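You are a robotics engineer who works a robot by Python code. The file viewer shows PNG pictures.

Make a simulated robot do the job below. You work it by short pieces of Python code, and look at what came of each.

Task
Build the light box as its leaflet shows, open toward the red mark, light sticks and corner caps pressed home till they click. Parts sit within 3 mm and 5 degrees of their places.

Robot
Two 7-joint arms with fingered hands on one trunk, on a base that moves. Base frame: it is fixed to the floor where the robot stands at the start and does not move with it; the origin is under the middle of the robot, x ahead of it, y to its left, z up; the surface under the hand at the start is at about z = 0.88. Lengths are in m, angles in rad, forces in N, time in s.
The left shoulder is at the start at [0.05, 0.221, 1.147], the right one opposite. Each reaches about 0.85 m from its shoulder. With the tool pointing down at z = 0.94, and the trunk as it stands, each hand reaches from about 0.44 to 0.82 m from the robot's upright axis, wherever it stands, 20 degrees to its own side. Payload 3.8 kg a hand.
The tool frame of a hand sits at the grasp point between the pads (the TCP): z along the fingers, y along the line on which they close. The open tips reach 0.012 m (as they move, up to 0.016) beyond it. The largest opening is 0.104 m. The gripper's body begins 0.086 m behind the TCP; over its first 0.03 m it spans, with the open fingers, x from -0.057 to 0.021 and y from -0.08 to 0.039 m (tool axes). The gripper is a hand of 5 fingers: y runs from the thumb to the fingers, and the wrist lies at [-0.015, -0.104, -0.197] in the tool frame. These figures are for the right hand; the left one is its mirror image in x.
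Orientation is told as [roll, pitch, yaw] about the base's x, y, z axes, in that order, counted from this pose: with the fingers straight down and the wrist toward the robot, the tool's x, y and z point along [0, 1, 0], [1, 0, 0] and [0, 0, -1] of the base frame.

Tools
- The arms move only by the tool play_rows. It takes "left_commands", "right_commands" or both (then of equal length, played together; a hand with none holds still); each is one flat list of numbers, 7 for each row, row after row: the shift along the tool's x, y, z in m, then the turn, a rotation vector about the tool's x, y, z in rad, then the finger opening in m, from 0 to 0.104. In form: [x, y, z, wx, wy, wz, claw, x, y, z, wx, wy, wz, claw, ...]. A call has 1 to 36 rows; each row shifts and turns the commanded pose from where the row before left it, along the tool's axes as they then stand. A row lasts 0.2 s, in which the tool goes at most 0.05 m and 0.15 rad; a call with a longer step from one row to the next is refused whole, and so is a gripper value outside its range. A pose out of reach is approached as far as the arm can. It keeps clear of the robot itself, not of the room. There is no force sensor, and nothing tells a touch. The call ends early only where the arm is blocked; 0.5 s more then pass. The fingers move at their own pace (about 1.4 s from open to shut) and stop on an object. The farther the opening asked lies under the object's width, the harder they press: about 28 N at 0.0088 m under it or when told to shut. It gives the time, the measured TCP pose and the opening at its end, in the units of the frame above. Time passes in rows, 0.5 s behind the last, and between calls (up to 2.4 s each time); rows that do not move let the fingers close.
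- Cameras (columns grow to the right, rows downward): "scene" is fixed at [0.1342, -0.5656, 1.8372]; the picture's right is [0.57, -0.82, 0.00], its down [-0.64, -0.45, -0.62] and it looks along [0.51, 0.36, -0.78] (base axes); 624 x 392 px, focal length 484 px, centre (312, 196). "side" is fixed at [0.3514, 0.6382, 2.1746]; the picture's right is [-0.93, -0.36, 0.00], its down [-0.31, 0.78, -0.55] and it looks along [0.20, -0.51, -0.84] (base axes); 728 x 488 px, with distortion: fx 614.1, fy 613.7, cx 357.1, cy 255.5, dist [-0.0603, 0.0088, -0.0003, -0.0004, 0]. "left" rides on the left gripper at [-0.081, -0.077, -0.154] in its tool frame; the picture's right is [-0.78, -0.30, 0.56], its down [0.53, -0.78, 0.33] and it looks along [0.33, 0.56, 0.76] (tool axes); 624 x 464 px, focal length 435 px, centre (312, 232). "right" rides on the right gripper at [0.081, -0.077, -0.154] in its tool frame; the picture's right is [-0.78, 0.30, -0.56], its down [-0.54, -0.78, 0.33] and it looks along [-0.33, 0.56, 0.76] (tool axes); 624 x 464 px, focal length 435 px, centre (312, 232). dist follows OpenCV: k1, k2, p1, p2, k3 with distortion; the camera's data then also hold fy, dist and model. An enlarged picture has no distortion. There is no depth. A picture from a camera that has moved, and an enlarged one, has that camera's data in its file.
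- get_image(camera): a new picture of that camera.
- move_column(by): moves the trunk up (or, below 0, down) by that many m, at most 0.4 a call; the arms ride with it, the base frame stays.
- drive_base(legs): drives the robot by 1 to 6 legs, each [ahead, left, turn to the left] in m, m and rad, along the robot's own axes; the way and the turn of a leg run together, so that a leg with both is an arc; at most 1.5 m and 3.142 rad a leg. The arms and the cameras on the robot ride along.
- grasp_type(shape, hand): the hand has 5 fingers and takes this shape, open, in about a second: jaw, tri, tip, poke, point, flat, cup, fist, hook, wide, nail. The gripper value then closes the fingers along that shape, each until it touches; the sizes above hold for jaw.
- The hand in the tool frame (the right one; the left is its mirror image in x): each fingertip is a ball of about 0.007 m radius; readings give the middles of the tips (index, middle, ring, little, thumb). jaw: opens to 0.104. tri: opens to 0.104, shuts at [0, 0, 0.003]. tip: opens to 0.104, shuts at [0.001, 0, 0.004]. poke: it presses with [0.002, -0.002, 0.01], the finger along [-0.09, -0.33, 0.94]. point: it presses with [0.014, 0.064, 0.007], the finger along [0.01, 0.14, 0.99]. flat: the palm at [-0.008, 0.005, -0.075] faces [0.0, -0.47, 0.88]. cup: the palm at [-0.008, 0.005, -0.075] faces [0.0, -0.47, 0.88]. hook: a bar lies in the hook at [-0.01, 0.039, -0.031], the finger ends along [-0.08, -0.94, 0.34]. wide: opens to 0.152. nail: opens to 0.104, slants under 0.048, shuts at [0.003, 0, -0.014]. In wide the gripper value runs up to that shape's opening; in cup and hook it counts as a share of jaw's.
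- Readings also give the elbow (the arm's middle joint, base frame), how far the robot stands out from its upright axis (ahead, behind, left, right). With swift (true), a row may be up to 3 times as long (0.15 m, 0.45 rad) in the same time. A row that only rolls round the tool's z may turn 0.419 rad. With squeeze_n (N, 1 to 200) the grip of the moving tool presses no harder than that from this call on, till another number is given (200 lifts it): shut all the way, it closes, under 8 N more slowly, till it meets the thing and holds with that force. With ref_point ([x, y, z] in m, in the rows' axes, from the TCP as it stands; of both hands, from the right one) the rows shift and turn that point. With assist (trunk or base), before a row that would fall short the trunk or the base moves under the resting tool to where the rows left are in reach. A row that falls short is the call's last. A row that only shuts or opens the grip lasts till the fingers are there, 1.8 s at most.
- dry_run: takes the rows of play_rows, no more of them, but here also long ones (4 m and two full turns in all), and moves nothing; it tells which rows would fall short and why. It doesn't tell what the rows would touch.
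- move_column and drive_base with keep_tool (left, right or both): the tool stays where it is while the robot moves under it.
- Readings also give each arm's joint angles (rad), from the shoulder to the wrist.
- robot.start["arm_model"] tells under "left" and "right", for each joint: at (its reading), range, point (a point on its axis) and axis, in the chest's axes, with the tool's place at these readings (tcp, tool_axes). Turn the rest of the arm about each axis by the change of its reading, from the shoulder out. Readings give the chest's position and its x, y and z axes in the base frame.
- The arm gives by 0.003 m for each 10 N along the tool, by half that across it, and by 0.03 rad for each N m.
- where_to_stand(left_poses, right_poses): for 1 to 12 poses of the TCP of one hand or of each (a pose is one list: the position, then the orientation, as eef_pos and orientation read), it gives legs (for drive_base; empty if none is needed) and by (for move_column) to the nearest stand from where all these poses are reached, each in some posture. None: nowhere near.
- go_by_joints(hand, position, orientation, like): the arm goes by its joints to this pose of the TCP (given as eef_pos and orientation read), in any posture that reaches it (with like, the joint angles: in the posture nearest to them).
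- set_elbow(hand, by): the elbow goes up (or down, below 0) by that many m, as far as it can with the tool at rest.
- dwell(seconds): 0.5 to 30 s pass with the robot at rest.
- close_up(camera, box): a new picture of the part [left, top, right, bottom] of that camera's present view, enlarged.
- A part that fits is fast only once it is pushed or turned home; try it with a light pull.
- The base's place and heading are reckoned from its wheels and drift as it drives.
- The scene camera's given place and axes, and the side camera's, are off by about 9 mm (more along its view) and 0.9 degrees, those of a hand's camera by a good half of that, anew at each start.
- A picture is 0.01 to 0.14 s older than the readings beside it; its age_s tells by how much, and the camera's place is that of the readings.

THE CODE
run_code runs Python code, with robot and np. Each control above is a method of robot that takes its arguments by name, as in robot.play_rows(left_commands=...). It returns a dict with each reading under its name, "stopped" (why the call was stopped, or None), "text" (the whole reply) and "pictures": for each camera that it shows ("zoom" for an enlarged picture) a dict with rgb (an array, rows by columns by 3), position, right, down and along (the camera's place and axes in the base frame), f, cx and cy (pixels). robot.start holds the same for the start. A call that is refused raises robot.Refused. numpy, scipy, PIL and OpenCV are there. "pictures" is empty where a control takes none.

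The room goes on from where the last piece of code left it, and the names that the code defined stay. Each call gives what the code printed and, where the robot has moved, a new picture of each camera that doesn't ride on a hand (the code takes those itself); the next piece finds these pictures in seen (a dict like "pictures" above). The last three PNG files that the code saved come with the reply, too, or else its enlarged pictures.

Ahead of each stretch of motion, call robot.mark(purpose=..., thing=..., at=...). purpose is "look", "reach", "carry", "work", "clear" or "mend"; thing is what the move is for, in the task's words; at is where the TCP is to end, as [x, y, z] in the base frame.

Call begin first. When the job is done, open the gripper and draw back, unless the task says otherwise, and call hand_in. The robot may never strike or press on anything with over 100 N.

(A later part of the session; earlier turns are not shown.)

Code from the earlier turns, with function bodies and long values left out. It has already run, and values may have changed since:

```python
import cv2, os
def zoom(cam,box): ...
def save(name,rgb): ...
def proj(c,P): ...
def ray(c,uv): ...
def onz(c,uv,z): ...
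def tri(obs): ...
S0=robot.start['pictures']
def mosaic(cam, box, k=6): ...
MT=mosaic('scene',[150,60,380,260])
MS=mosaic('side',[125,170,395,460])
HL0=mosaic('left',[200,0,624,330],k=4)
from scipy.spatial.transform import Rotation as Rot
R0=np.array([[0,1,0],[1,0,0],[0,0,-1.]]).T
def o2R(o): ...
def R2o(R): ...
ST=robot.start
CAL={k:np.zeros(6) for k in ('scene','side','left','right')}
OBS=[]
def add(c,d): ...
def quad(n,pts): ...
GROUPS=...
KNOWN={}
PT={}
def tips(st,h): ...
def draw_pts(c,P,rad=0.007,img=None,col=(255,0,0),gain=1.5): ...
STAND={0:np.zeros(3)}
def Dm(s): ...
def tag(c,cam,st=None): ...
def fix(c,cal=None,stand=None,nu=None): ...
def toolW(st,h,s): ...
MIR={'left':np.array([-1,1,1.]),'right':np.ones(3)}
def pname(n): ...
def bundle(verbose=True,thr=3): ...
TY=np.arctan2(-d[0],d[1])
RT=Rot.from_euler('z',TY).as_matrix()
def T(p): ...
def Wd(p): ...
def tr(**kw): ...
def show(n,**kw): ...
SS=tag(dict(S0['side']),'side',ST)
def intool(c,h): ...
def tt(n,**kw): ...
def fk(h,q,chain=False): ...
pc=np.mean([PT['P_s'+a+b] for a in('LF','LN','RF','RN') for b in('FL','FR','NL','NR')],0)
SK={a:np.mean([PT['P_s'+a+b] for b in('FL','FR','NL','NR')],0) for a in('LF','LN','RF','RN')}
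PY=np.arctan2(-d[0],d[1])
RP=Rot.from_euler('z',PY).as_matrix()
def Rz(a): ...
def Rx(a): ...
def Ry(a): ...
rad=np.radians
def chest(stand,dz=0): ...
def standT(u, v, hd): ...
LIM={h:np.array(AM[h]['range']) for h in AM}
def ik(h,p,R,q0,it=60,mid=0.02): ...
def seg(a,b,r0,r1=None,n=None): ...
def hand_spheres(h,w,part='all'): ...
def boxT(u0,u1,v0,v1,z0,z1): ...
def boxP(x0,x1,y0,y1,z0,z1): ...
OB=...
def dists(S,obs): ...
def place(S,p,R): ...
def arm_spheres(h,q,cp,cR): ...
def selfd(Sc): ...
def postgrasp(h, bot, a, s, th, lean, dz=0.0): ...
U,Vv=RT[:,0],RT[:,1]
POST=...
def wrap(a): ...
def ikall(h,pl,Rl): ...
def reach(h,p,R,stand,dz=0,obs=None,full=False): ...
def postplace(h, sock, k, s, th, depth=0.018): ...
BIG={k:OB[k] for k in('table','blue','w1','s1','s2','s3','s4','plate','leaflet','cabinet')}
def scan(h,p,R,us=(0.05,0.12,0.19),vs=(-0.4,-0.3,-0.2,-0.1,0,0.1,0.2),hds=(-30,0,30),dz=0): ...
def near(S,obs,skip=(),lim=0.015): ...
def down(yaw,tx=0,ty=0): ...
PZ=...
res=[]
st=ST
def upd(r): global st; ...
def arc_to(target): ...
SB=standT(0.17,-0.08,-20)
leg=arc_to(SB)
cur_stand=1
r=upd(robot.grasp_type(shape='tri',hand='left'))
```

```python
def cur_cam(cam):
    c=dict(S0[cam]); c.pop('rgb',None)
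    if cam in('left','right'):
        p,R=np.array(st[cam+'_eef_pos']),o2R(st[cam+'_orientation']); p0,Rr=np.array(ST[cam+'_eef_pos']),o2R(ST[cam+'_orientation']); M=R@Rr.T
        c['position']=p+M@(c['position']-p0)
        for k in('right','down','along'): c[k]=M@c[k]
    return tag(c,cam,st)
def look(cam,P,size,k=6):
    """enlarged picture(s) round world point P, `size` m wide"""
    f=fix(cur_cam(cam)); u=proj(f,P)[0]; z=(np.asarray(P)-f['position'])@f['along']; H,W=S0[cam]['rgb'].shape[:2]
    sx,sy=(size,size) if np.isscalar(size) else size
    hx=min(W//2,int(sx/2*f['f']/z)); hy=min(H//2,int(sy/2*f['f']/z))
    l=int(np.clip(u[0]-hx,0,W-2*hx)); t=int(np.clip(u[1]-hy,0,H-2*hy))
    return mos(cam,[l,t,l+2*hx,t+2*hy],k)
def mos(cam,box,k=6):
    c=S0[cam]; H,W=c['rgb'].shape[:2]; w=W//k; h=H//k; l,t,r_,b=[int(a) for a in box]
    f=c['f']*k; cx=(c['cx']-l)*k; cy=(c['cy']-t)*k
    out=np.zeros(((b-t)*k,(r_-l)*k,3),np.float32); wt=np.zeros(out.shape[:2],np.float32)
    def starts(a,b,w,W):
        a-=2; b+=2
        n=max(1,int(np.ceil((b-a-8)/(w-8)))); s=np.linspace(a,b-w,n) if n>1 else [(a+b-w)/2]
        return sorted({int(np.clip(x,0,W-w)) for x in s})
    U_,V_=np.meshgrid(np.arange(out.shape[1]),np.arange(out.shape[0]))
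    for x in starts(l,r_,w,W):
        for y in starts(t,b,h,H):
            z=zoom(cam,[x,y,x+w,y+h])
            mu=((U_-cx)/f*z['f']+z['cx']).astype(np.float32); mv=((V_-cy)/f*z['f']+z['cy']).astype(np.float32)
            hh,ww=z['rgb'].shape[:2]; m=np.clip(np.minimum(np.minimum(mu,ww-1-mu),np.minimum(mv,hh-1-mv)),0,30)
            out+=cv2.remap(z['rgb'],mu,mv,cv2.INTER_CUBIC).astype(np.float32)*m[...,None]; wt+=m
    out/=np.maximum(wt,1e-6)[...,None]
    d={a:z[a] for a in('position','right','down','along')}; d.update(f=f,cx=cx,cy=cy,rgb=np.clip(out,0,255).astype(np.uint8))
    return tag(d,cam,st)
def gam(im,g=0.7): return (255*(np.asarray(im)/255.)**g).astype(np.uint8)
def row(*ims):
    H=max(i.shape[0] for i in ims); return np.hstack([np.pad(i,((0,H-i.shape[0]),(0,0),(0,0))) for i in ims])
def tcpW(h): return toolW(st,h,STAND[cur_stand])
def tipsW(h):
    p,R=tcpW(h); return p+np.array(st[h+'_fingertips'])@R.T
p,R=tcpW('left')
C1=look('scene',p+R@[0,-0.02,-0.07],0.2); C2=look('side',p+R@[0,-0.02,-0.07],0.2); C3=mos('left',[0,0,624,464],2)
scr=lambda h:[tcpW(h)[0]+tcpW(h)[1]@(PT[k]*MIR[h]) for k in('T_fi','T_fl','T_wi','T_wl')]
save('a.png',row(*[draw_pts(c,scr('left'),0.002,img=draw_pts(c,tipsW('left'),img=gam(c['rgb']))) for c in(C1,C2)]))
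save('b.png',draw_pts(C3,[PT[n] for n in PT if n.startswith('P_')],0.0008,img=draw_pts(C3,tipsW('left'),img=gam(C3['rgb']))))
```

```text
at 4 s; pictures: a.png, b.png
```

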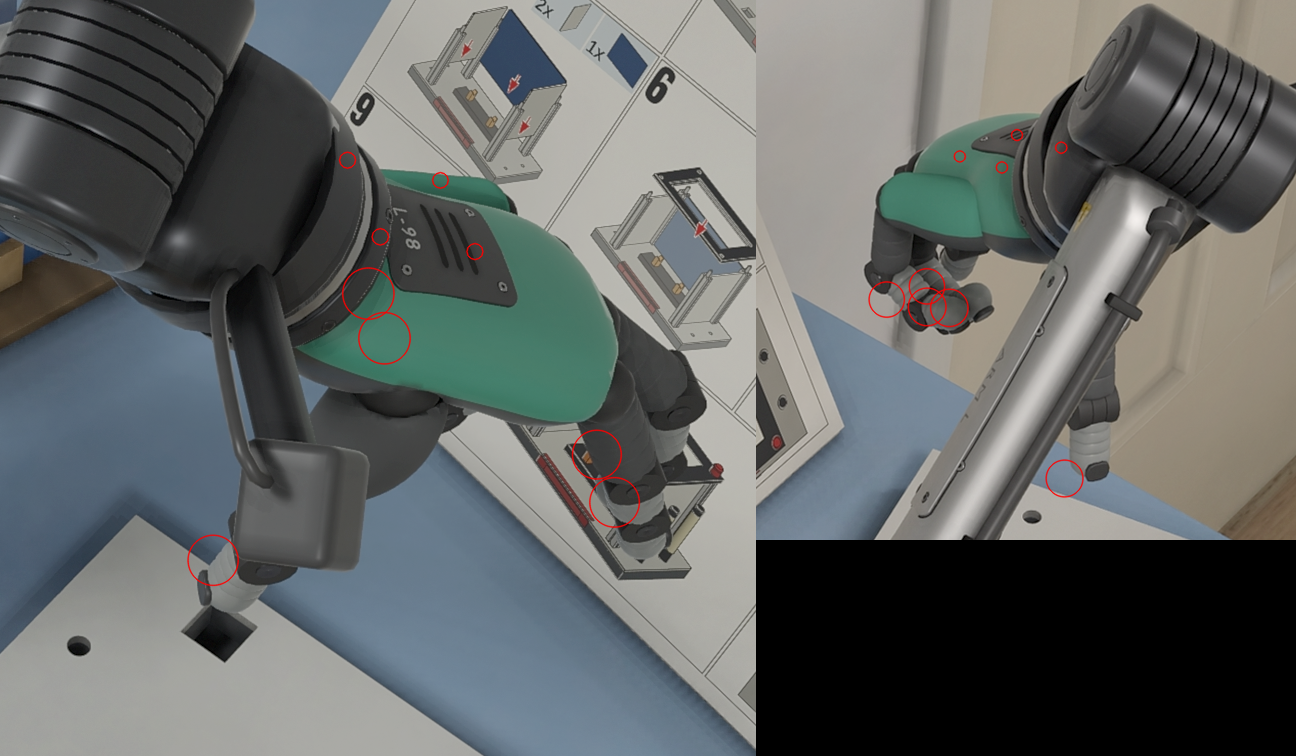

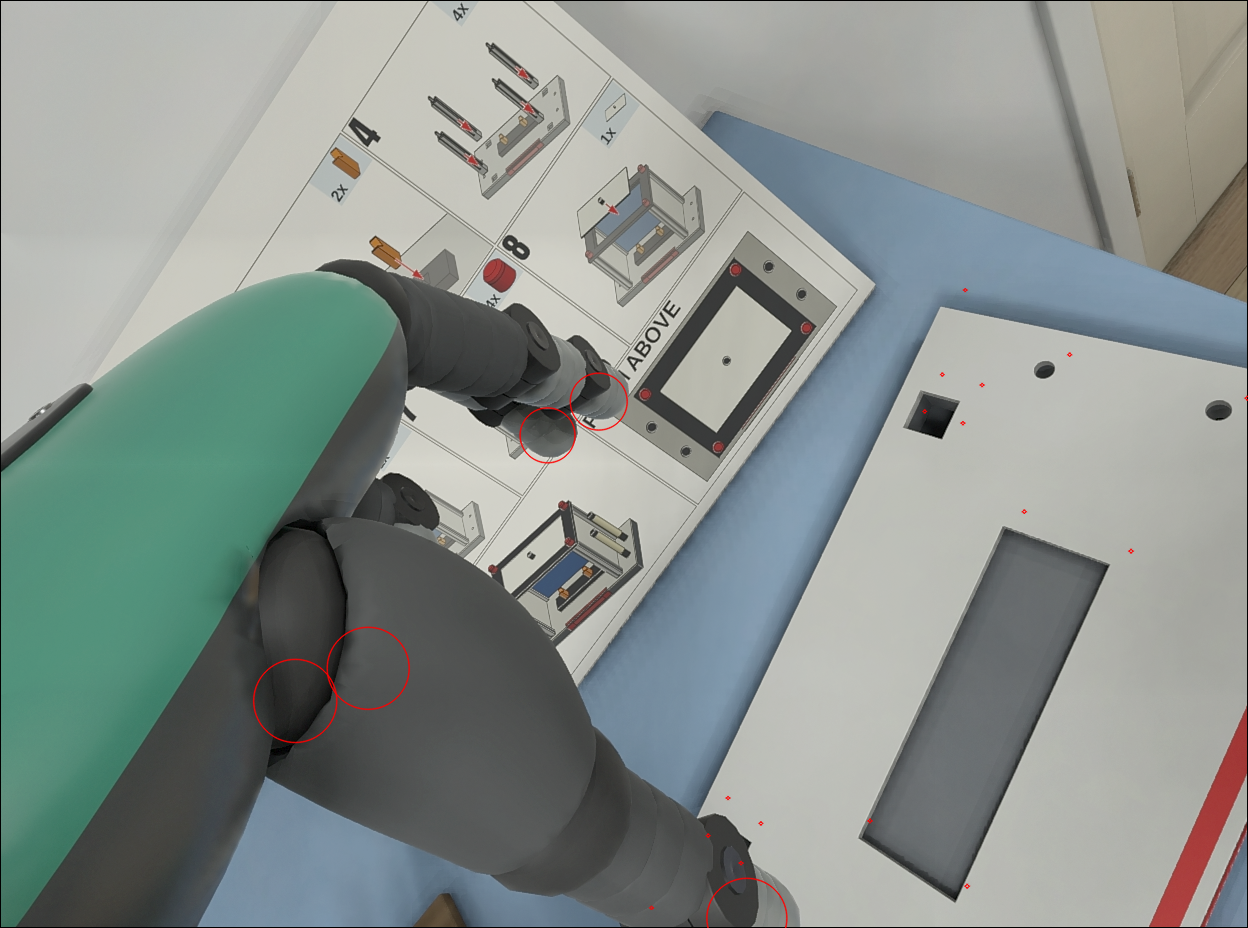

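```python
C1['sig']=C2['sig']=2.
add(C1,{'left:fi':(503,286),'left:fl':(469,212),'left:wi':(407,270),'left:th':(236,592),'P_hLF':(79,646),'P_FL':(136,515)})
add(C2,{'left:fl':(228,139),'left:th':(333,459)})
add(C3,dict(P_FR=(940,307),P_hRF=(1044,370),P_hRN=(1218,410),**quad('P_sRF',[(904,428),(921,390),(960,400),(943,439)]),**quad('P_rec',[(858,838),(1003,526),(1110,565),(956,903)])))
bundle()
from scipy.spatial.transform import Slerp
from scipy.ndimage import gaussian_filter1d
CMD={h:[np.array(st[h+'_eef_pos']),o2R(st[h+'_orientation']),0.104] for h in('left','right')}   # commanded pose, odometry frame
def toOdo(p,R):
    Rd,t=Dm(STAND[cur_stand]); return Rd.T@(np.asarray(p)-t),Rd.T@R
def cmdW(h):
    Rd,t=Dm(STAND[cur_stand]); return Rd@CMD[h][0]+t,Rd@CMD[h][1]
def mkpath(h,wps,v=0.04,om=0.125,blend=1.2,start=None):
    """wps: (p,R,w[,v]) in the world; returns poses per row, corners rounded, eased at both ends"""
    p,R,w=start or (*cmdW(h),CMD[h][2]); Ps=[p]; Qs=[Rot.from_matrix(R).as_quat()]; Ws=[w]; N=20
    for wp in wps:
        p1=p if wp[0] is None else np.asarray(wp[0],float); R1=R if wp[1] is None else wp[1]; w1=w if wp[2] is None else wp[2]; vv=wp[3] if len(wp)>3 else v
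        rv=Rot.from_matrix(R.T@R1).as_rotvec(); n=max(np.linalg.norm(p1-p)/vv,np.linalg.norm(rv)/om,abs(w1-w)/0.016,0.3); m=int(np.ceil(n*N))
        for t in np.arange(1,m+1)/m:
            Ps.append(p+(p1-p)*t); q=Rot.from_matrix(R@Rot.from_rotvec(rv*t).as_matrix()).as_quat(); Qs.append(q if q@Qs[-1]>0 else -q); Ws.append(w+(w1-w)*t)
        p,R,w=p1,R1,w1
    X=np.c_[Ps,Qs,Ws]; k=int(blend*N)
    if k>1:
        X=np.vstack([np.repeat(X[:1],2*k,0),X,np.repeat(X[-1:],2*k,0)]); ker=np.hanning(2*k+1); ker/=ker.sum()
        X=np.stack([np.convolve(X[:,i],ker,'valid') for i in range(8)],1)
    n=int(np.ceil((len(X)-1)/N)); ii=np.round(np.arange(1,n+1)/n*(len(X)-1)).astype(int)
    return [(X[i,:3],Rot.from_quat(X[i,3:7]).as_matrix(),float(np.clip(X[i,7],0,0.104))) for i in ii]
def torows(h,path):
    p,R,_=CMD[h]; out=[]
    for pw,Rw,w in path:
        p1,R1=toOdo(pw,Rw); out+=list(R.T@(p1-p))+list(Rot.from_matrix(R.T@R1).as_rotvec())+[w]; p,R=p1,R1
    return [float(a) for a in out],[p,R,w]
def dry(h,path):
    if len(path)>36: path=[path[int(i)] for i in np.linspace(0,len(path)-1,36).round()]
    print(len(path),'rows:',robot.dry_run(**{h+'_commands':torows(h,path)[0]})['text'])
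def err(h):
    p,R=tcpW(h); pc_,Rc_=cmdW(h); return ((p-pc_)*1000).round(1),np.degrees(Rot.from_matrix(R@Rc_.T).as_rotvec()).round(2)
def brief(h):
    p,R=tcpW(h); print('t',st['time_s'],'tcpT',T(p),'err',*err(h),'w',st[h+'_grip_width'],'q',st[h+'_joint angles'],'elbowT',T(st[h+'_elbow']).round(3),'chest z',st['chest position'][2])
def play(h,path,**kw):
    assert len(path)<=36,len(path)
    rows,end=torows(h,path); r=upd(robot.play_rows(**{h+'_commands':rows},**kw)); CMD[h]=end
    extra=[l for l in r['text'].split('\n') if l.split(':')[0] not in st and not l.startswith('at ')]
    if extra: print(extra)
    brief(h); return r
def go(h,wps,v=0.04,blend=1.2,om=0.125,**kw): return play(h,mkpath(h,wps,v=v,blend=blend,om=om),**kw)
def grip(h,w,**kw): return play(h,[(*cmdW(h),w)],**kw)
def mark(purpose,thing,at): robot.mark(purpose=purpose,thing=thing,at=[float(a) for a in toOdo(at,np.eye(3))[0]])
_hs=hand_spheres
def hand_spheres(h,w,shape='tri'):
    S=_hs('right',w); 
    if shape!='jaw':
        F=_hs('right',w,'fingers'); B=_hs('right',w,'body'); keep=F[:,0]>(-0.02 if shape=='tri' else -0.002); L=[F[keep],B]
        for m,pp,t in(([-0.029,0.027,-0.078],[-0.028,0.022,-0.038],[-0.0256,-0.007,-0.052]),([-0.048,0.024,-0.084],[-0.043,0.019,-0.045],[-0.037,-0.009,-0.058]))+((([-0.009,0.027,-0.075],[-0.009,0.024,-0.035],[-0.01,-0.005,-0.05]),) if shape=='tip' else ()):
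            d=(np.array(pp)+t)/2+[0,-0.003,0.01]; L+=[seg(m,pp,0.0105),seg(pp,d,0.009),seg(d,t,0.008)]
        S=np.vstack(L)
    S=S.copy(); S[:,:3]*=MIR[h]; return S
def check(h,path,skip=(),held=None,lim=0.02,shape=None,skipheld=()):
    o={}
    for i,(p,R,w) in enumerate(path):
        for tagn,S,sk in(('',hand_spheres(h,w if w>0.001 else st[h+'_grip_width'],shape or st[h+'_shape']),skip),('held-',held,skipheld)):
            if S is None: continue
            for n,d in near(place(S,p,R),OB,sk,lim).items():
                if d<o.get(tagn+n,(999,))[0]: o[tagn+n]=(d,i)
    print(len(path),'rows; near:',o)
UP=np.array([0,0,1.])
gS=Wd([0.762,0.5118,0.9085]); RS=down(TY)
path=mkpath('left',[(Wd([0.72,0.25,1.17]),down(TY-0.1),0.08),(gS+UP*0.09,RS,0.06)],v=0.045)
check('left',path); dry('left',path)
```

```text
{'scene': array([ 0.0012, -0.0003, -0.0027, -0.0065, -0.0142,  0.0053]), 'side': array([-0.0018, -0.0012,  0.0138, -0.0011, -0.0028,  0.0054]), 'left': array([-0.0034,  0.0013,  0.0065, -0.0071, -0.005 ,  0.0072]), 'right': array([-0.0001, -0.0001,  0.0164, -0.0092, -0.0027,  0.0065])} {0: array([0., 0., 0.]), 1: array([ 0.0043,  0.0025, -0.0228])}
sd plate [0.001  0.0007 0.0012]
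scene rms 0.92 [('w1N', [-0.5, 3.1])]; side rms 0.73 []; left rms 0.73 []; scene rms 0.53 []; side rms 0.87 [('P_sLFFR', [4.1, -0.4])]; right rms 0.4 []; scene rms 0.89 []; scene rms 1.41 []; side rms 0.97 []; side rms 1.85 [('right:idx', [-3.8, 0.2]), ('right:th', [-4.1, 2.0])]; left rms 1.79 [('left:mid', [3.3, -1.7])]; right rms 1.19 []; scene rms 0.79 []; side rms 2.92 [('left:th', [-4.3, 3.8])]; left rms 0.55 []; 
20 rows; near: {}
20 rows: every row is in reach
left fingertips at the last pose, as now bent (base frame): [[0.94, 0.185, 0.997], [0.947, 0.201, 0.996], [0.891, 0.239, 1.052], [0.893, 0.251, 1.057], [0.834, 0.234, 0.998]]
at 4 s; pictures: scene, side
```

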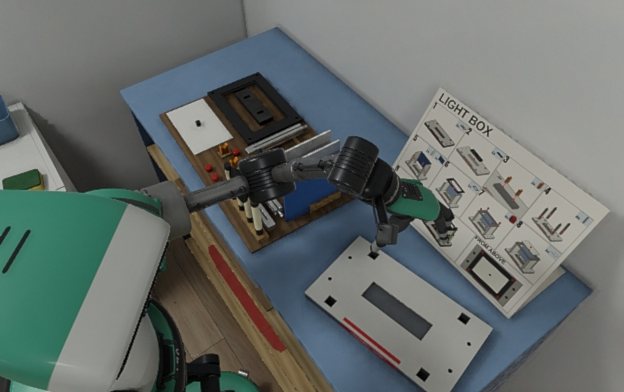

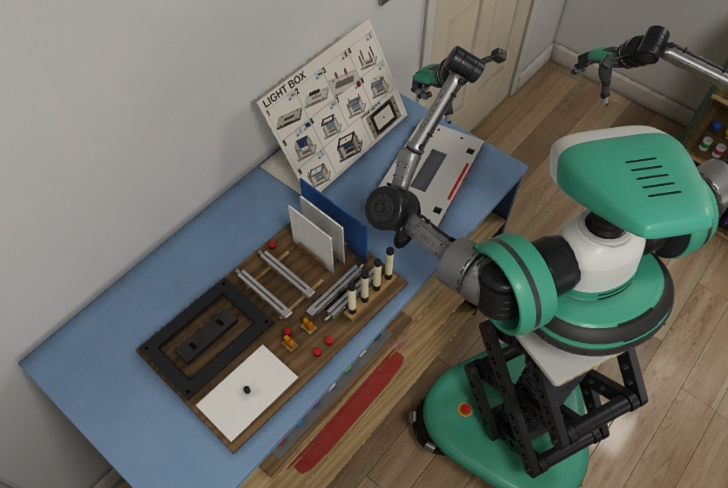

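```python
mark('reach','black stage block',gS)
r=upd(robot.set_elbow(hand='left',by=0.12)); brief('left')
play('left',path)
p,R=tcpW('left')
C1=look('scene',gS+UP*0.07,(0.24,0.3)); C2=look('side',gS+UP*0.07,(0.28,0.3)); C3=mos('left',[0,0,624,464],2)
save('a.png',row(*[draw_pts(c,scr('left'),0.002,img=draw_pts(c,tipsW('left'),img=gam(c['rgb']))) for c in(C1,C2)]))
save('b.png',draw_pts(C3,[PT[n] for n in PT if n[0] not in 'TP'],0.0008,img=draw_pts(C3,tipsW('left'),img=gam(C3['rgb']))))
print(st['left_fingertips'])
```

```text
t 5.2 tcpT [ 0.7032 -0.1931  1.1538] err [-0.1  0.  -0.3] [0.08 0.08 0.  ] w 0.1019 q [2.049, 0.637, -1.398, 1.71, 1.328, -1.593, 1.049] elbowT [0.561 0.175 1.242] chest z 1.1556
t 9.6 tcpT [0.7624 0.514  1.0011] err [1.2 1.9 2.6] [0.1  0.09 0.29] w 0.0602 q [1.983, 1.796, -1.564, 1.105, 1.614, -1.175, -0.365] elbowT [0.355 0.398 1.137] chest z 1.1498
[[-0.0092, 0.0371, 0.0038], [0.0089, 0.0369, 0.0043], [0.0249, -0.0072, -0.0548], [0.0366, -0.0083, -0.0619], [-0.0002, -0.0377, 0.0031]]
at 10 s; pictures: scene, side, a.png, b.png
```

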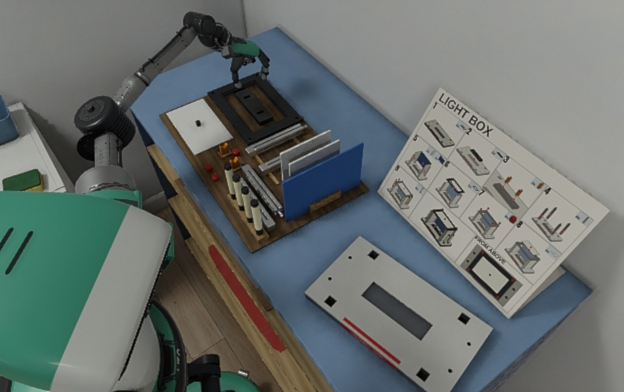

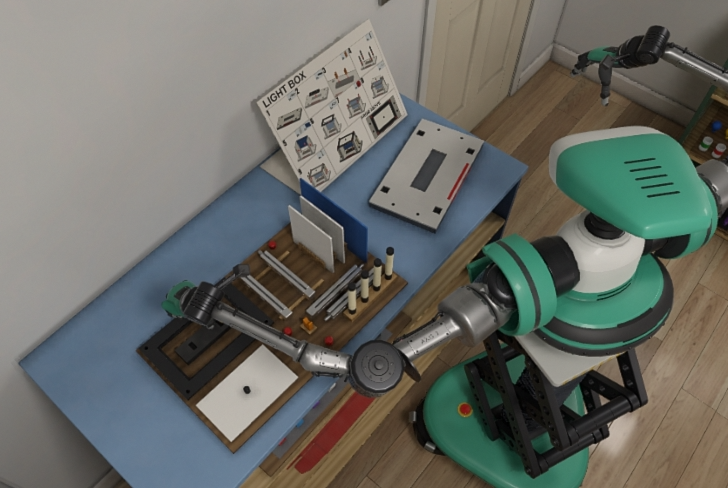

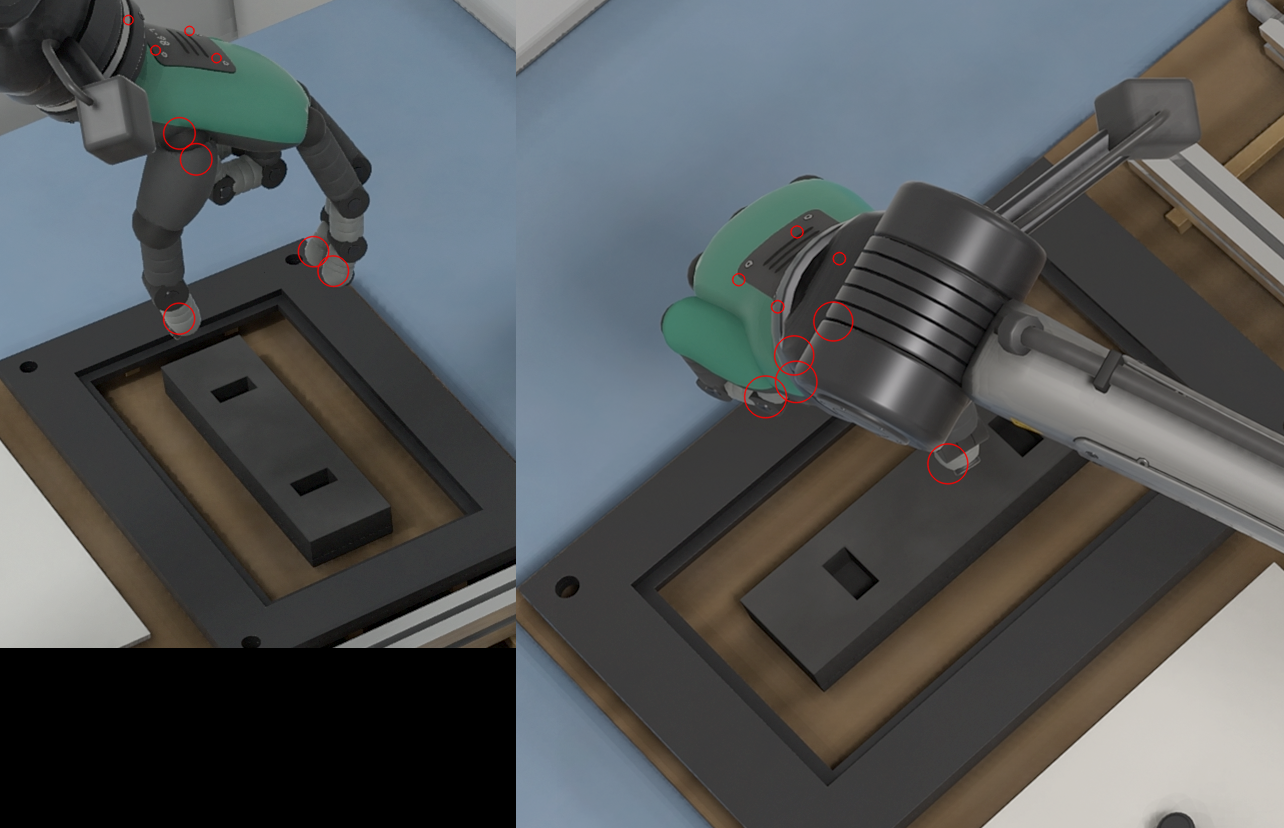

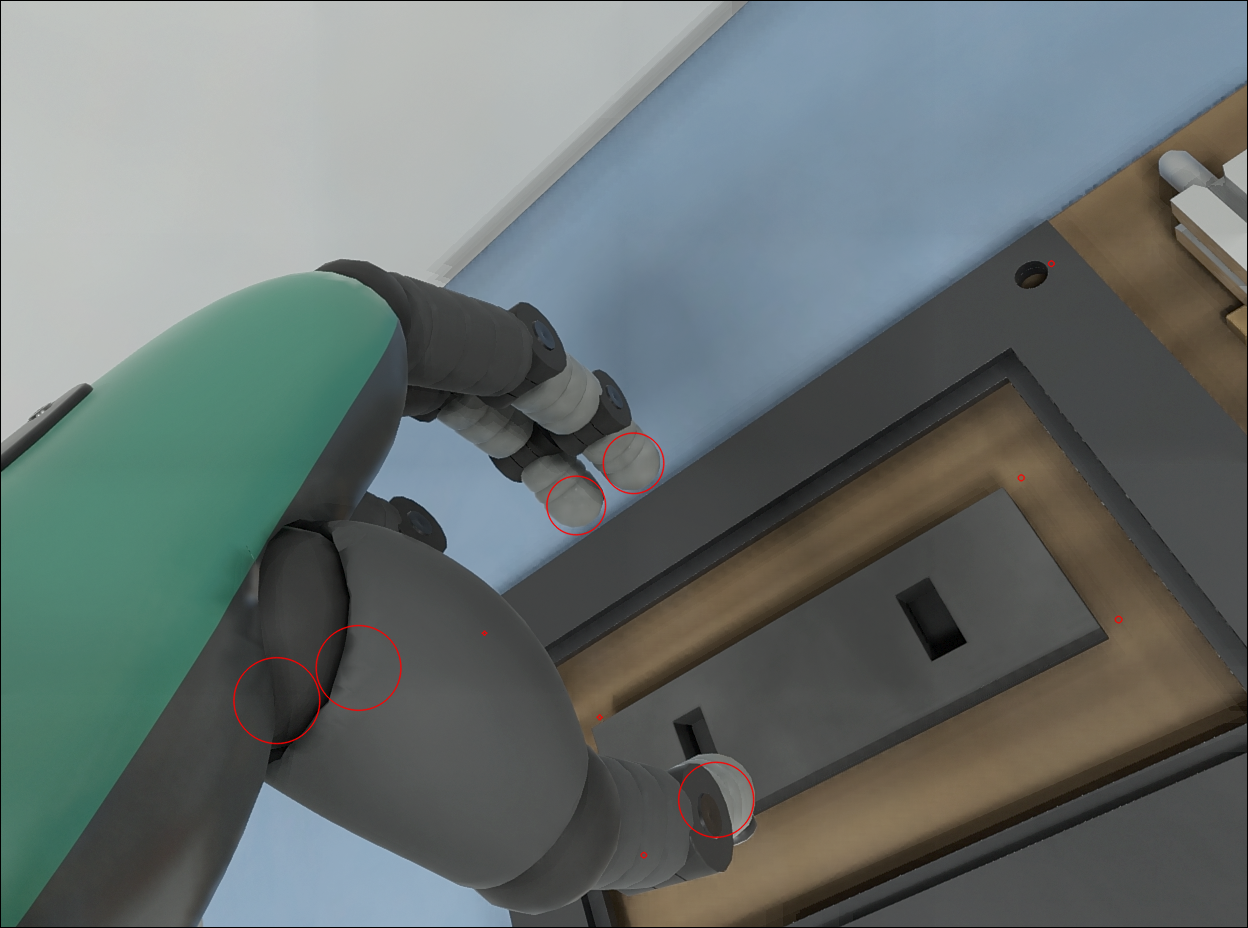

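```python
import inspect
C1['sig']=C2['sig']=2.
add(C1,{'left:fi':(226,63),'left:wi':(165,54),'left:fl':(199,37),'fA':(293,259),'fB':(28,367)})
add(C2,{'left:fi':(292,217),'left:fl':(232,263),'fA':(51,587)})
add(C3,dict(fC=(1031,274),stFR=(1004,488),stNR=(1099,625),slotR=(931,618)))
add(MS,dict(slotL=(401,1059),slotR=(565,917))); add(MT,dict(slotL=(582,221),slotR=(661,314))); add(HL0,dict(slotR=(399,573)))
GROUPS['stage']=lambda n:n in('stFL','stFR','stNL','stNR','slotL','slotR')
c_=bundle.__code__
bundle.__code__=c_.replace(co_consts=tuple((k.replace(co_consts=tuple({0.001:0.002}.get(a,a) if isinstance(a,float) else a for a in k.co_consts)) if hasattr(k,'co_name') and k.co_name=='prior' else k) for k in c_.co_consts))
bundle()
for n in ('stFL','stFR','stNL','stNR','slotL','slotR','fA','fD','P_hLF','P_hRN'): print(n,T(PT[n]))
brief('left')
r=robot.get_image(camera='left'); print(r['text']); print(r.keys())
```

```text
{'scene': array([ 0.0032,  0.001 , -0.0079, -0.0054, -0.0148,  0.0039]), 'side': array([-0.0013,  0.0001,  0.0055, -0.0009, -0.0042,  0.0046]), 'left': array([-0.004 ,  0.0021,  0.0062, -0.007 , -0.0058,  0.0068]), 'right': array([ 0.    ,  0.0005,  0.0166, -0.0073, -0.0016,  0.0046])} {0: array([0., 0., 0.]), 1: array([ 0.0051,  0.0004, -0.0249])}
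sd plate [0.0008 0.0006 0.0009]
scene rms 0.96 [('stNL', [-2.3, 2.1])]; side rms 0.89 [('stNR', [-1.9, -3.9])]; left rms 0.67 []; scene rms 0.53 []; side rms 0.86 [('P_sLFFR', [3.9, -0.4])]; right rms 0.4 []; scene rms 1.01 []; scene rms 2.85 [('right:th', [-4.3, -5.5])]; side rms 1.34 [('left:th', [2.2, -2.8])]; side rms 1.57 [('right:th', [-3.9, 1.8])]; left rms 2.39 [('left:mid', [4.1, -2.8])]; right rms 0.91 []; scene rms 0.69 []; side rms 1.53 [('left:th', [-2.1, 2.2])]; left rms 0.46 []; scene rms 1.2 []; side rms 1.04 []; left rms 0.85 []; 
stFL [0.7854 0.5901 0.9104]
stFR [0.7854 0.4409 0.9102]
stNL [0.7408 0.5894 0.9103]
stNR [0.7424 0.4406 0.9101]
slotL [0.7637 0.5558 0.9103]
slotR [0.7636 0.4756 0.9103]
fA [0.8385 0.631  0.9075]
fD [0.6889 0.4009 0.9075]
P_hLF [ 0.6976 -0.0526  0.9087]
P_hRN [ 0.7107 -0.3602  0.9088]
t 9.6 tcpT [0.765  0.5107 1.0011] err [1.2 1.9 2.6] [0.1  0.09 0.29] w 0.0602 q [1.983, 1.796, -1.564, 1.105, 1.614, -1.175, -0.365] elbowT [0.355 0.398 1.137] chest z 1.1498
taken
dict_keys(['stopped', 'text', 'taken', 'pictures'])
at 10 s; pictures: none, as the robot has not moved
```

```python
DIST=[('fA','fC',0.23),('fB','fD',0.23),('fA','fB',0.15),('fC','fD',0.15),('P_hLF','P_hRF',0.30),('P_hLN','P_hRN',0.30),('P_FL','P_FR',0.34)]
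def bundle(verbose=True,thr=4,freeze=()):
    names=sorted({pname(n) for _,n,_ in OBS}); idx={n:i for i,n in enumerate(names)}
    for n in names:
        if n not in PT:
            if n in KNOWN: PT[n]=KNOWN[n][0].copy()
            else:
                ob=[(fix(c),uv) for c,k,uv in OBS if k==n]; PT[n]=tri(ob)[0] if len(ob)>1 else onz(*ob[0],0.9)
    cams=list(CAL); views=[]
    for c,_,_ in OBS:
        if not any(c is v for v in views): views.append(c)
    sts=sorted(k for k in STAND if k)
    vo=[(v,[n for c,n,_ in OBS if c is v],np.array([idx[pname(n)] for c,n,_ in OBS if c is v]),np.array([uv for c,n,uv in OBS if c is v])) for v in views]
    key=lambda v,h:(h,tuple(v['st'][h+'_eef_pos']))
    keys=[]
    for v,ns,_,_ in vo:
        for h in('left','right'):
            if (v['cam']==h or any(n.startswith(h+':') for n in ns)) and key(v,h) not in keys: keys.append(key(v,h))
    gi=[np.array([idx[n] for n in names if g(n)],int) for g in GROUPS.values()]
    o1=24; o2=o1+3*len(sts); o3=o2+6*len(keys)
    def vres(j,x):
        v,ns,ii,uv=vo[j]
        cal={k:x[6*i:6*i+6] for i,k in enumerate(cams)}; sd={0:np.zeros(3),**{k:x[o1+3*i:o1+3*i+3] for i,k in enumerate(sts)}}
        Q=x[o3:].reshape(-1,3)[ii].copy(); f=fix(v,cal,sd,np.zeros(6))
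        for h in('left','right'):
            if key(v,h) not in keys: continue
            nu=x[o2+6*keys.index(key(v,h)):][:6]; p,R=toolW(v['st'],h,sd[v['stand']]); dR=Rot.from_rotvec(nu[3:]).as_matrix()
            m=[q for q,n in enumerate(ns) if n.startswith(h+':')]
            if m: Q[m]=p+nu[:3]+(Q[m]*MIR[h])@(dR@R).T
            if v['cam']==h:
                f['position']=p+nu[:3]+dR@(f['position']-p)
                for a in('right','down','along'): f[a]=dR@f[a]
        return proj(f,Q)-uv
    def prior(x):
        r=[]; P=x[o3:].reshape(-1,3)
        for i,k in enumerate(cams): r.append(x[6*i:6*i+6]/((1 if k in('scene','side') else 0.7)*np.array([.0045,.0045,.007,.009,.009,.009])))
        r.append(x[o1:o2]/0.05); r.append((x[o2:o3].reshape(-1,6)/np.array([.0008]*3+[.002]*3)).ravel())
        for g in gi:
            if len(g): r.append((P[g,2]-P[g,2].mean())/0.0003)
        for n,(p,s) in KNOWN.items():
            if n in idx: r.append((P[idx[n]]-p)/s)
        r.append([(np.linalg.norm(P[idx[a]]-P[idx[b]])-d)/0.0002 for a,b,d in DIST])
        r.append(((P-P0)/0.2).ravel())
        return np.concatenate(r)
    P0=np.array([PT[n] for n in names])
    x=np.concatenate([CAL[k] for k in cams]+[STAND[k] for k in sts]+[NU.get(k,np.zeros(6)) for k in keys]+[P0.ravel()]); N=len(x)
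    for it in range(6):
        r0=prior(x)
        if it==0:
            Jp=np.zeros((len(r0),N))
            for k in range(N):
                y=x.copy(); y[k]+=1e-6; Jp[:,k]=(prior(y)-r0)/1e-6
        Hm=Jp.T@Jp; g=Jp.T@r0
        for j,(v,ns,ii,uv) in enumerate(vo):
            e=vres(j,x); sg=v.get('sig',1.2); w=np.repeat(1/sg/np.sqrt(1+(np.linalg.norm(e,axis=1)/sg/2.5)**2) if it>1 else np.ones(len(e))/sg,2)
            ks=list(range(6*cams.index(v['cam']),6*cams.index(v['cam'])+6))
            if v['stand']: ks+=list(range(o1+3*sts.index(v['stand']),o1+3*sts.index(v['stand'])+3))
            for h in('left','right'):
                if key(v,h) in keys: ks+=list(range(o2+6*keys.index(key(v,h)),o2+6*keys.index(key(v,h))+6))
            J=np.zeros((e.size,N))
            for k in ks:
                y=x.copy(); y[k]+=1e-6; J[:,k]=(vres(j,y)-e).ravel()/1e-6
            for a in range(3):
                y=x.copy(); y[o3+a::3]+=1e-6; de=(vres(j,y)-e)/1e-6
                for q,i in enumerate(ii): J[2*q:2*q+2,o3+3*i+a]=de[q]
            J*=w[:,None]; Hm+=J.T@J; g+=J.T@(e.ravel()*w)
        x=x-np.linalg.solve(Hm,g)
    for i,k in enumerate(cams): CAL[k]=x[6*i:6*i+6]
    for i,k in enumerate(sts): STAND[k]=x[o1+3*i:o1+3*i+3]
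    for i,k in enumerate(keys): NU[k]=x[o2+6*i:o2+6*i+6]
    for n in names: PT[n]=x[o3:].reshape(-1,3)[idx[n]]
    if verbose:
        print(CAL,STAND); print('noise',[(k[0],(NU[k]*1000).round(1).tolist()) for k in keys])
        for j,(v,ns,ii,uv) in enumerate(vo):
            e=vres(j,x); print(v['cam'],np.sqrt((e**2).mean()).round(2),*[(n,ee.round(1).tolist()) for n,ee in zip(ns,e) if np.linalg.norm(ee)>thr],end='; ')
        print()
NU={}
def fix(c,cal=None,stand=None,nu=None):
    d=(cal or CAL)[c['cam']]; Rc=c['_Rc']; Rn=Rc@Rot.from_rotvec(d[3:]).as_matrix(); p=c['position']+Rc@d[:3]; h=c['cam']
    if h in('left','right'):
        s=(stand or STAND)[c['stand']]; R,t=Dm(s); Rn=R@Rn; p=R@p+t
        if nu is None: nu=NU.get((h,tuple(c['st'][h+'_eef_pos'])))
        if nu is not None and np.any(nu):
            p0,_=toolW(c['st'],h,s); dR=Rot.from_rotvec(nu[3:]).as_matrix(); p=p0+nu[:3]+dR@(p-p0); Rn=dR@Rn
    o=dict(c); o['position']=p; o['right'],o['down'],o['along']=Rn.T
    return o
bundle()
OLD={n:Wd(p) for n,p in dict(bF=[0.8476,0.1182,1.0421],bN=[0.6333,0.1181,1.042],c1=[0.6356,0.3796,0.9099],c2=[0.5521,0.3699,0.9099],c3=[0.5524,0.3325,0.91],c4=[0.8369,0.2414,0.91],fA=[0.8365,0.6263,0.9105],fB=[0.6876,0.6264,0.9105],fC=[0.8364,0.3981,0.9105],fD=[0.6877,0.3981,0.9105],s1=[0.5623,0.2437,1.0273],s3=[0.5624,0.1602,1.0274],w1F=[0.8079,0.1933,1.042],trFR=[0.8585,0.0916,0.8949]).items()}
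OB0=dict(OB); POST0=dict(POST); RT_0=RT.copy()
def refresh():
    global pc,SK,PY,RP,TY,RT,U,Vv,o2n
    A=np.array(list(OLD.values())); B=np.array([PT[n] for n in OLD]); a=A-A.mean(0); b=B-B.mean(0)
    Rr=Rot.align_vectors(b,a)[0].as_matrix(); s=np.sqrt((b**2).sum()/(a**2).sum())
    o2n=lambda p:B.mean(0)+s*(np.asarray(p)-A.mean(0))@Rr.T
    print('scale',s,'res',np.abs(o2n(A)-B).max())
    for n,(c,R,hs) in OB0.items():
        if n in OB: OB[n]=(o2n(c),Rr@R,hs*s)
    d=PT['fA']-PT['fC']+PT['fB']-PT['fD']; TY=np.arctan2(-d[0],d[1]); RT=Rz(TY); U,Vv=RT[:,0],RT[:,1]
    for n,(c,a_) in POST0.items(): POST[n]=(o2n(c),RT@RT_0.T@a_)
    SK={a:np.mean([PT['P_s'+a+b] for b in('FL','FR','NL','NR')],0) for a in('LF','LN','RF','RN')}; pc=np.mean(list(SK.values()),0)
    d=SK['LF']-SK['RF']+SK['LN']-SK['RN']; PY=np.arctan2(-d[0],d[1]); RP=Rz(PY); OB['plate']=boxP(-0.095,0.095,-0.17,0.17,-0.023,0)
    print('plate',pc,np.degrees(PY),'tray',np.degrees(TY))
refresh()
for n in ('stFL','stFR','stNL','stNR','slotL','slotR','fA','fD','trFR','c2'): print(n,T(PT[n]))
brief('left')
```

```text
{'scene': array([ 0.0021, -0.    , -0.0091, -0.0063, -0.0136,  0.0051]), 'side': array([-0.0031,  0.0001,  0.0049, -0.0007, -0.003 ,  0.0057]), 'left': array([-0.0033,  0.0015,  0.0057, -0.0067, -0.0056,  0.0091]), 'right': array([ 0.0002, -0.0001,  0.0163, -0.0082, -0.0033,  0.0079])} {0: array([0., 0., 0.]), 1: array([ 0.0059,  0.0014, -0.025 ])}
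noise [('left', [0.5, 1.2, 0.0, -3.8, -0.9, 1.2]), ('right', [-0.6, -1.1, -0.1, -0.2, 1.5, -0.3]), ('left', [0.1, 0.1, 0.3, 0.5, -3.1, 1.6]), ('left', [-0.1, -0.1, -0.4, 2.3, 1.3, -1.9])]
scene 0.94; side 0.89 ('stNR', [-2.0, -3.8]); left 0.69; scene 0.52; side 0.87; right 0.37; scene 0.93; scene 1.53; side 1.05; side 1.23; left 2.4 ('left:mid', [4.2, -2.2]); right 1.12; scene 1.18; side 2.74 ('left:th', [-4.5, 3.1]); left 0.49; scene 1.03; side 0.84; left 0.83; 
scale 1.0079057672420162 res 0.0002506878014996161
plate [ 0.5777 -0.452   0.9088] -6.210248486008277 tray -21.62436751493918
stFL [0.7865 0.5895 0.9102]
stFR [0.7862 0.4403 0.9101]
stNL [0.7419 0.589  0.9101]
stNR [0.7432 0.4401 0.91  ]
slotL [0.7647 0.5553 0.9101]
slotR [0.7645 0.4751 0.9102]
fA [0.8396 0.6304 0.9073]
fD [0.6896 0.4005 0.9074]
trFR [0.8615 0.0913 0.8918]
c2 [0.5528 0.3722 0.9071]
t 9.6 tcpT [0.7656 0.5116 1.0011] err [1.2 1.9 2.6] [0.1  0.09 0.29] w 0.0602 q [1.983, 1.796, -1.564, 1.105, 1.614, -1.175, -0.365] elbowT [0.355 0.397 1.137] chest z 1.1498
at 10 s; pictures: none, as the robot has not moved
```

```python
gS=Wd([0.7646,0.515,0.9085]); RS=down(TY)
path=mkpath('left',[(gS+UP*0.03,RS,0.058),(gS,RS,0.058,0.015)],v=0.03); check('left',path)
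play('left',path)
C3=look('left',gS,0.13,3)
save('b.png',draw_pts(C3,[PT[n] for n in PT if n[0] not in 'TP'],0.0005,img=draw_pts(C3,tipsW('left'),img=gam(C3['rgb']))))
print(T(tipsW('left')))
```

```text
7 rows; near: {'frame': (-9.9, 6), 'tray': (5.3, 6), 'table': (11.8, 6)}
t 11.5 tcpT [0.7629 0.5167 0.9108] err [-1.   2.2  2.3] [ 0.13  0.01 -0.09] w 0.0586 q [1.918, 1.82, -1.808, 1.1, 1.806, -0.913, -0.447] elbowT [0.349 0.396 1.131] chest z 1.1498
[[0.7992 0.5074 0.9067]
 [0.7998 0.5256 0.9065]
 [0.7558 0.5415 0.9657]
 [0.7547 0.5532 0.9728]
 [0.7262 0.5171 0.9081]]
at 11 s; pictures: scene, side, b.png
```

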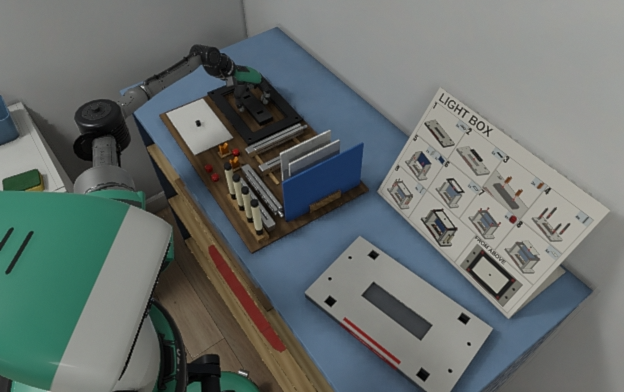

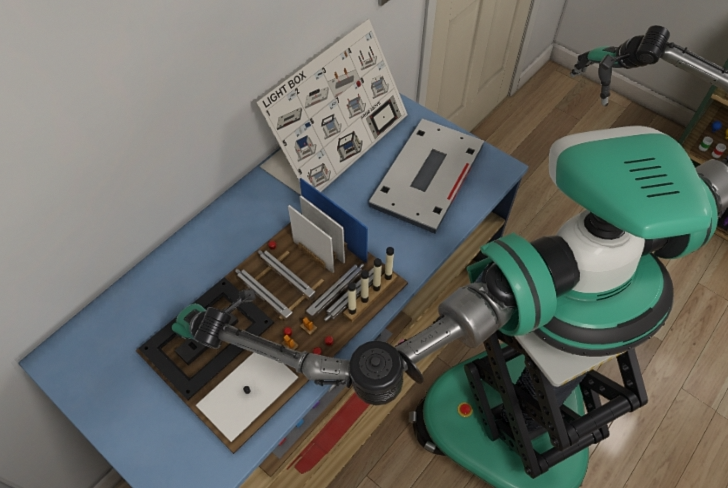

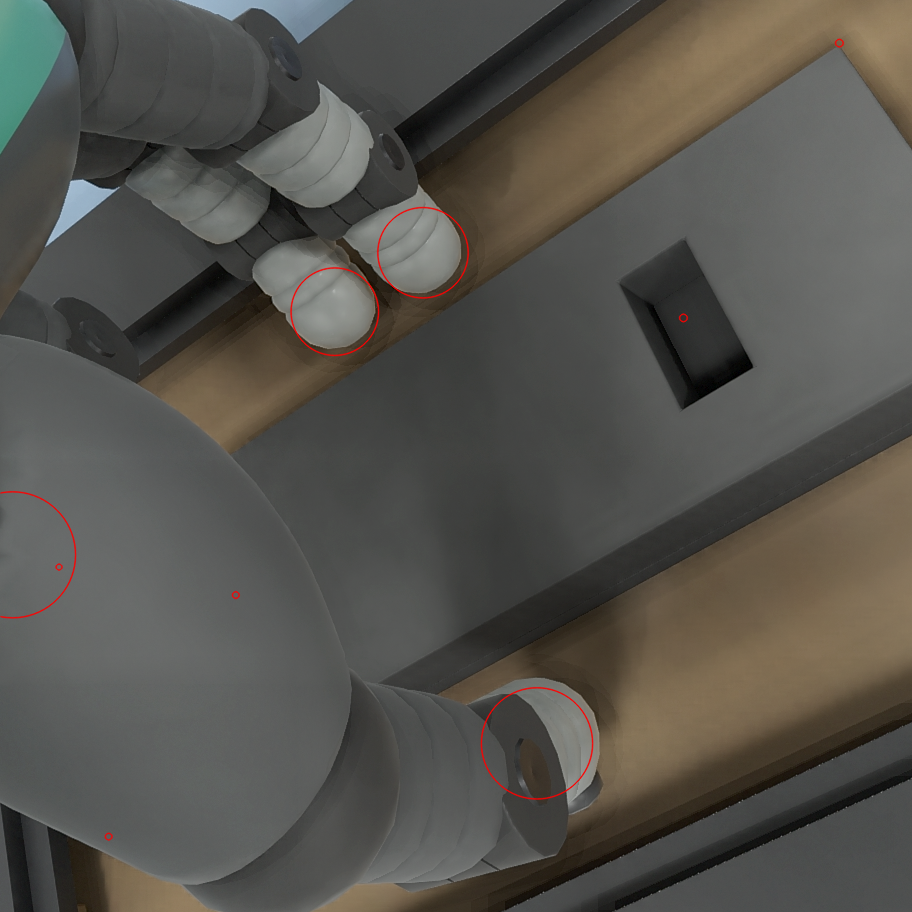

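```python
CMD['left'][0]=CMD['left'][0]+[0,0.002,0.0024]
play('left',[(gS,RS,0.058),(gS,RS,0.058)][:1]+[(gS,RS,0.0)])
print(st['left_fingertips'])
def simq(h,path,q=None):
    cp,cR=np.array(st['chest position']),np.array(st['chest axes']).T; q=np.array(st[h+'_joint angles'] if q is None else q); out=[]
    Rd,t=Dm(STAND[cur_stand])
    for p,R,w in path:
        po,Ro=toOdo(p,R); q,e=ik(h,cR.T@(po-cp),cR.T@Ro,q,it=8,mid=0); Sw,Sc=arm_spheres(h,q,Rd@cp+t,Rd@cR)
        out.append((q,e,near(Sw,OB,lim=0.04),T(Rd@(cp+cR@fk(h,q,True)[2][3])+t)))
    return out
def simshow(h,path):
    o=simq(h,path); m={}
    for i,a in enumerate(o):
        for n,d in a[2].items():
            if d<m.get(n,(999,))[0]: m[n]=(d,i)
    Q=np.array([a[0] for a in o]); mg=np.minimum(Q-LIM[h][:,0],LIM[h][:,1]-Q).min(0)
    print('sim: err',round(max(a[1] for a in o),4),'arm near',m,'end q',Q[-1].round(2),'margins',mg.round(2),'elbow end',o[-1][3].round(3))
def boxS(c,R,hs,r=0.003):
    g=[np.linspace(-h_+r,h_-r,max(2,int(h_*2/0.012)+1)) if h_>r else np.zeros(1) for h_ in hs]; P=np.array(np.meshgrid(*g)).reshape(3,-1).T
    return np.c_[c+P@R.T,np.full(len(P),r)]
heldS=boxS(np.array([0,0,0.0075]),np.eye(3),[0.075,0.022,0.009]); RSP=down(PY)
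path=mkpath('left',[(gS+UP*0.05,RS,0,0.025),(Wd([0.73,0.36,1.10]),down(TY+0.05),0),(Wd([0.71,-0.04,1.11]),down(PY-0.03),0),(pc+UP*0.08,RSP,0),(pc+UP*0.026,RSP,0,0.025)],v=0.045)
check('left',path,skip=('frame','tray'),held=heldS,skipheld=('frame','tray','table')); simshow('left',path)
```

```text
t 13.1 tcpT [0.7655 0.5141 0.9074] err [ 0.5 -1.2 -1.1] [ 0.13  0.01 -0.09] w 0.0343 q [1.915, 1.819, -1.817, 1.103, 1.81, -0.902, -0.442] elbowT [0.348 0.399 1.127] chest z 1.1498
[[-0.0078, 0.0251, 0.0038], [0.0084, 0.0248, 0.0049], [0.0255, -0.007, -0.0603], [0.0358, -0.0091, -0.0665], [0.0006, -0.0285, 0.0025]]
25 rows; near: {'table': (14.1, 0), 'plate': (15.0, 24), 'held-plate': (9.5, 24)}
sim: err 0.0001 arm near {} end q [ 1.66  0.47 -1.55  1.74  0.91 -1.78  1.84] margins [1.04 0.64 0.76 0.38 1.06 0.09 1.16] elbow end [0.591 0.109 1.131]
at 13 s; pictures: scene, side
```

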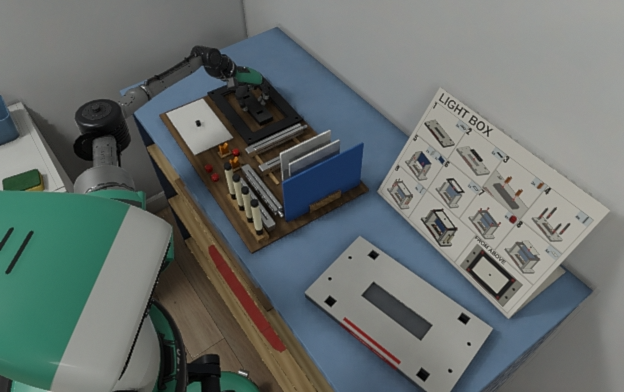

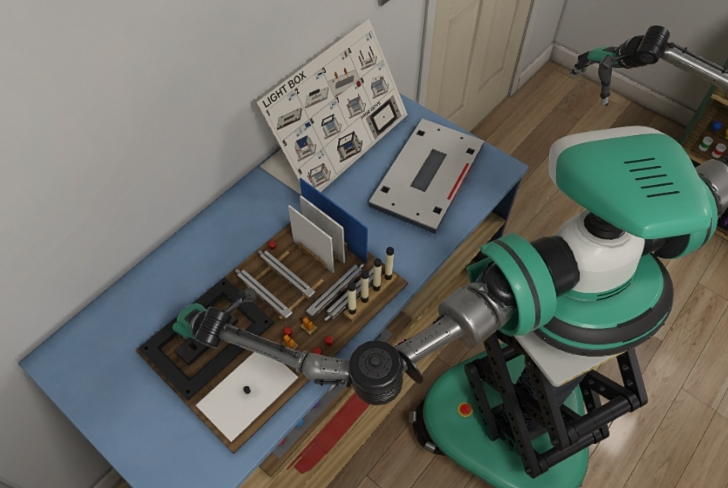

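```python
C3=look('left',gS,0.13,3); C1=look('scene',gS+UP*0.03,(0.2,0.18))
save('b.png',row(draw_pts(C3,[PT[n] for n in PT if n[0] not in 'TP'],0.0005,img=draw_pts(C3,tipsW('left'),img=gam(C3['rgb']))),cv2.resize(gam(C1['rgb']),None,fx=2,fy=2,interpolation=cv2.INTER_CUBIC)))
```

```text
at 13 s; pictures: b.png
```

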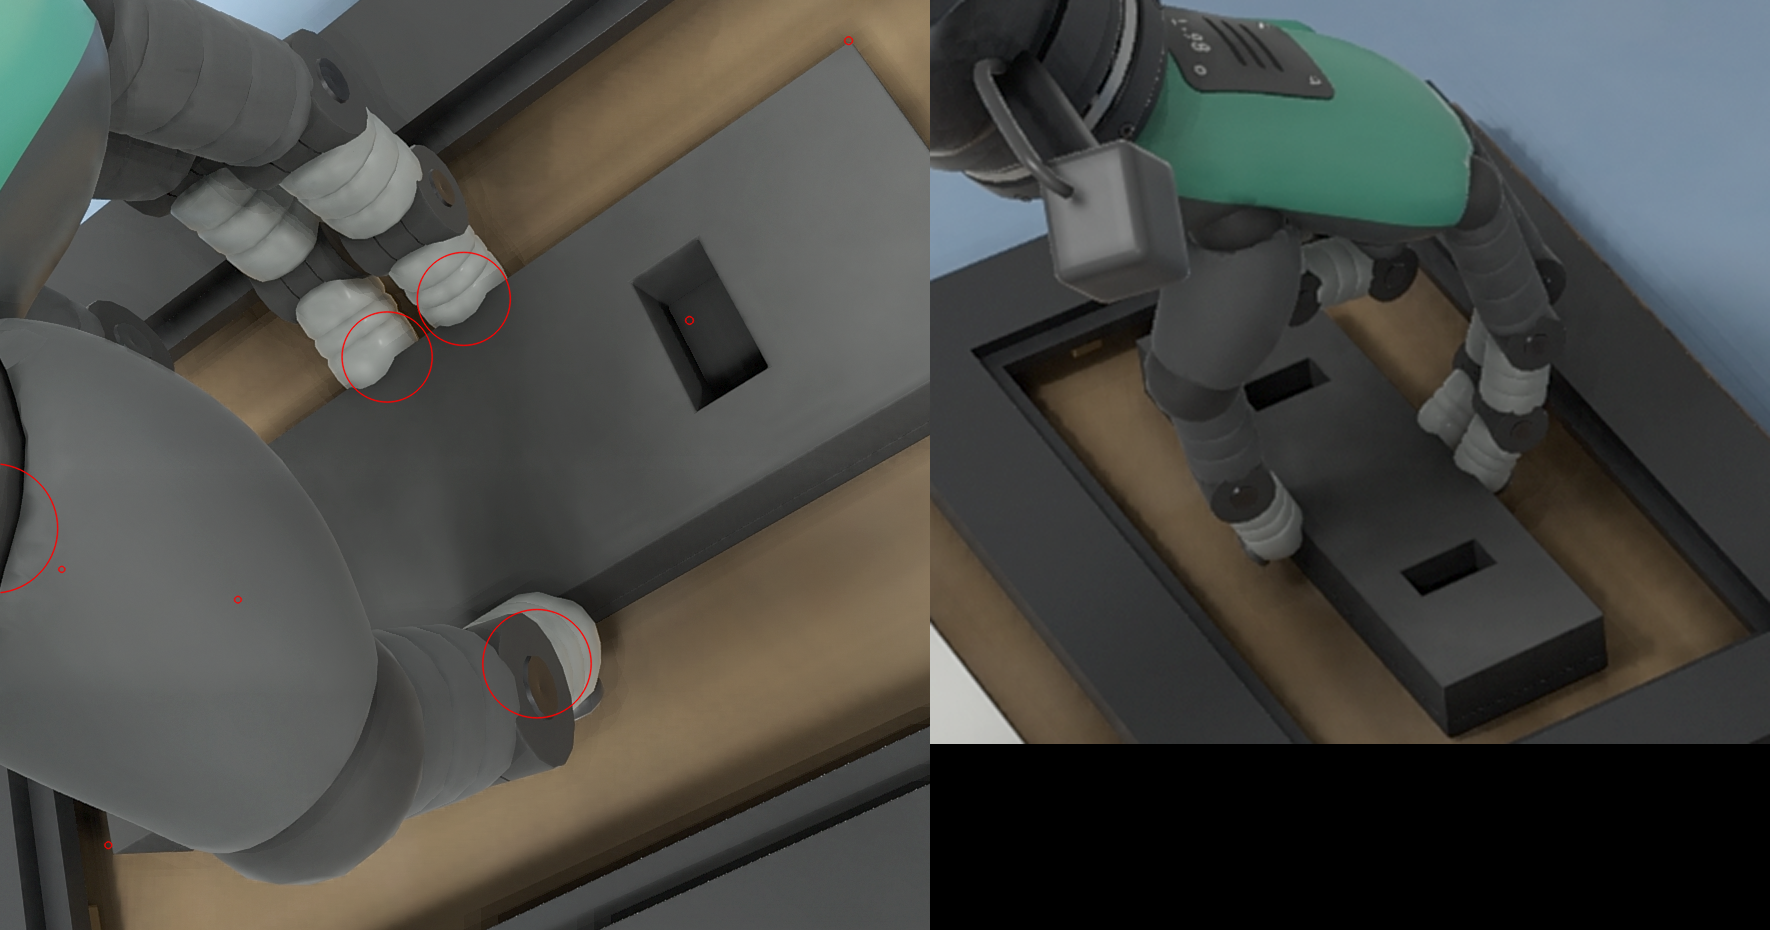

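```python
mark('carry','black stage block',pc+UP*0.012)
play('left',path)
def line(im,c,A,B,col=(255,0,0)):
    u=proj(fix(c),[A,B]); cv2.line(im,tuple((u[0]*16).astype(int)),tuple((u[1]*16).astype(int)),col,1,cv2.LINE_AA,4)
def rect(c0,R,a,b): return [c0+R@[x,y,0] for x,y in((a,b),(a,-b),(-a,-b),(-a,b))]
def poly(im,c,P,col=(255,0,0)):
    for i in range(len(P)): line(im,c,P[i],P[(i+1)%len(P)],col)
    return im
C1=look('scene',pc+UP*0.02,(0.19,0.17)); C2=look('side',pc+UP*0.02,(0.17,0.19)); C3=look('left',pc+UP*0.02,0.2,2)
save('a.png',row(gam(C1['rgb']),gam(C2['rgb']),gam(C3['rgb'])))
print([c['rgb'].shape for c in(C1,C2,C3)])
```

```text
t 18.6 tcpT [ 0.7039 -0.2076  0.9318] err [ 0.1 -0.3 -3. ] [ 0.02  0.17 -0.32] w 0.033 q [1.719, 0.473, -1.63, 1.738, 0.956, -1.717, 1.864] elbowT [0.581 0.12  1.149] chest z 1.1522
[(492, 552, 3), (420, 372, 3), (928, 936, 3)]
at 19 s; pictures: scene, side, a.png
```

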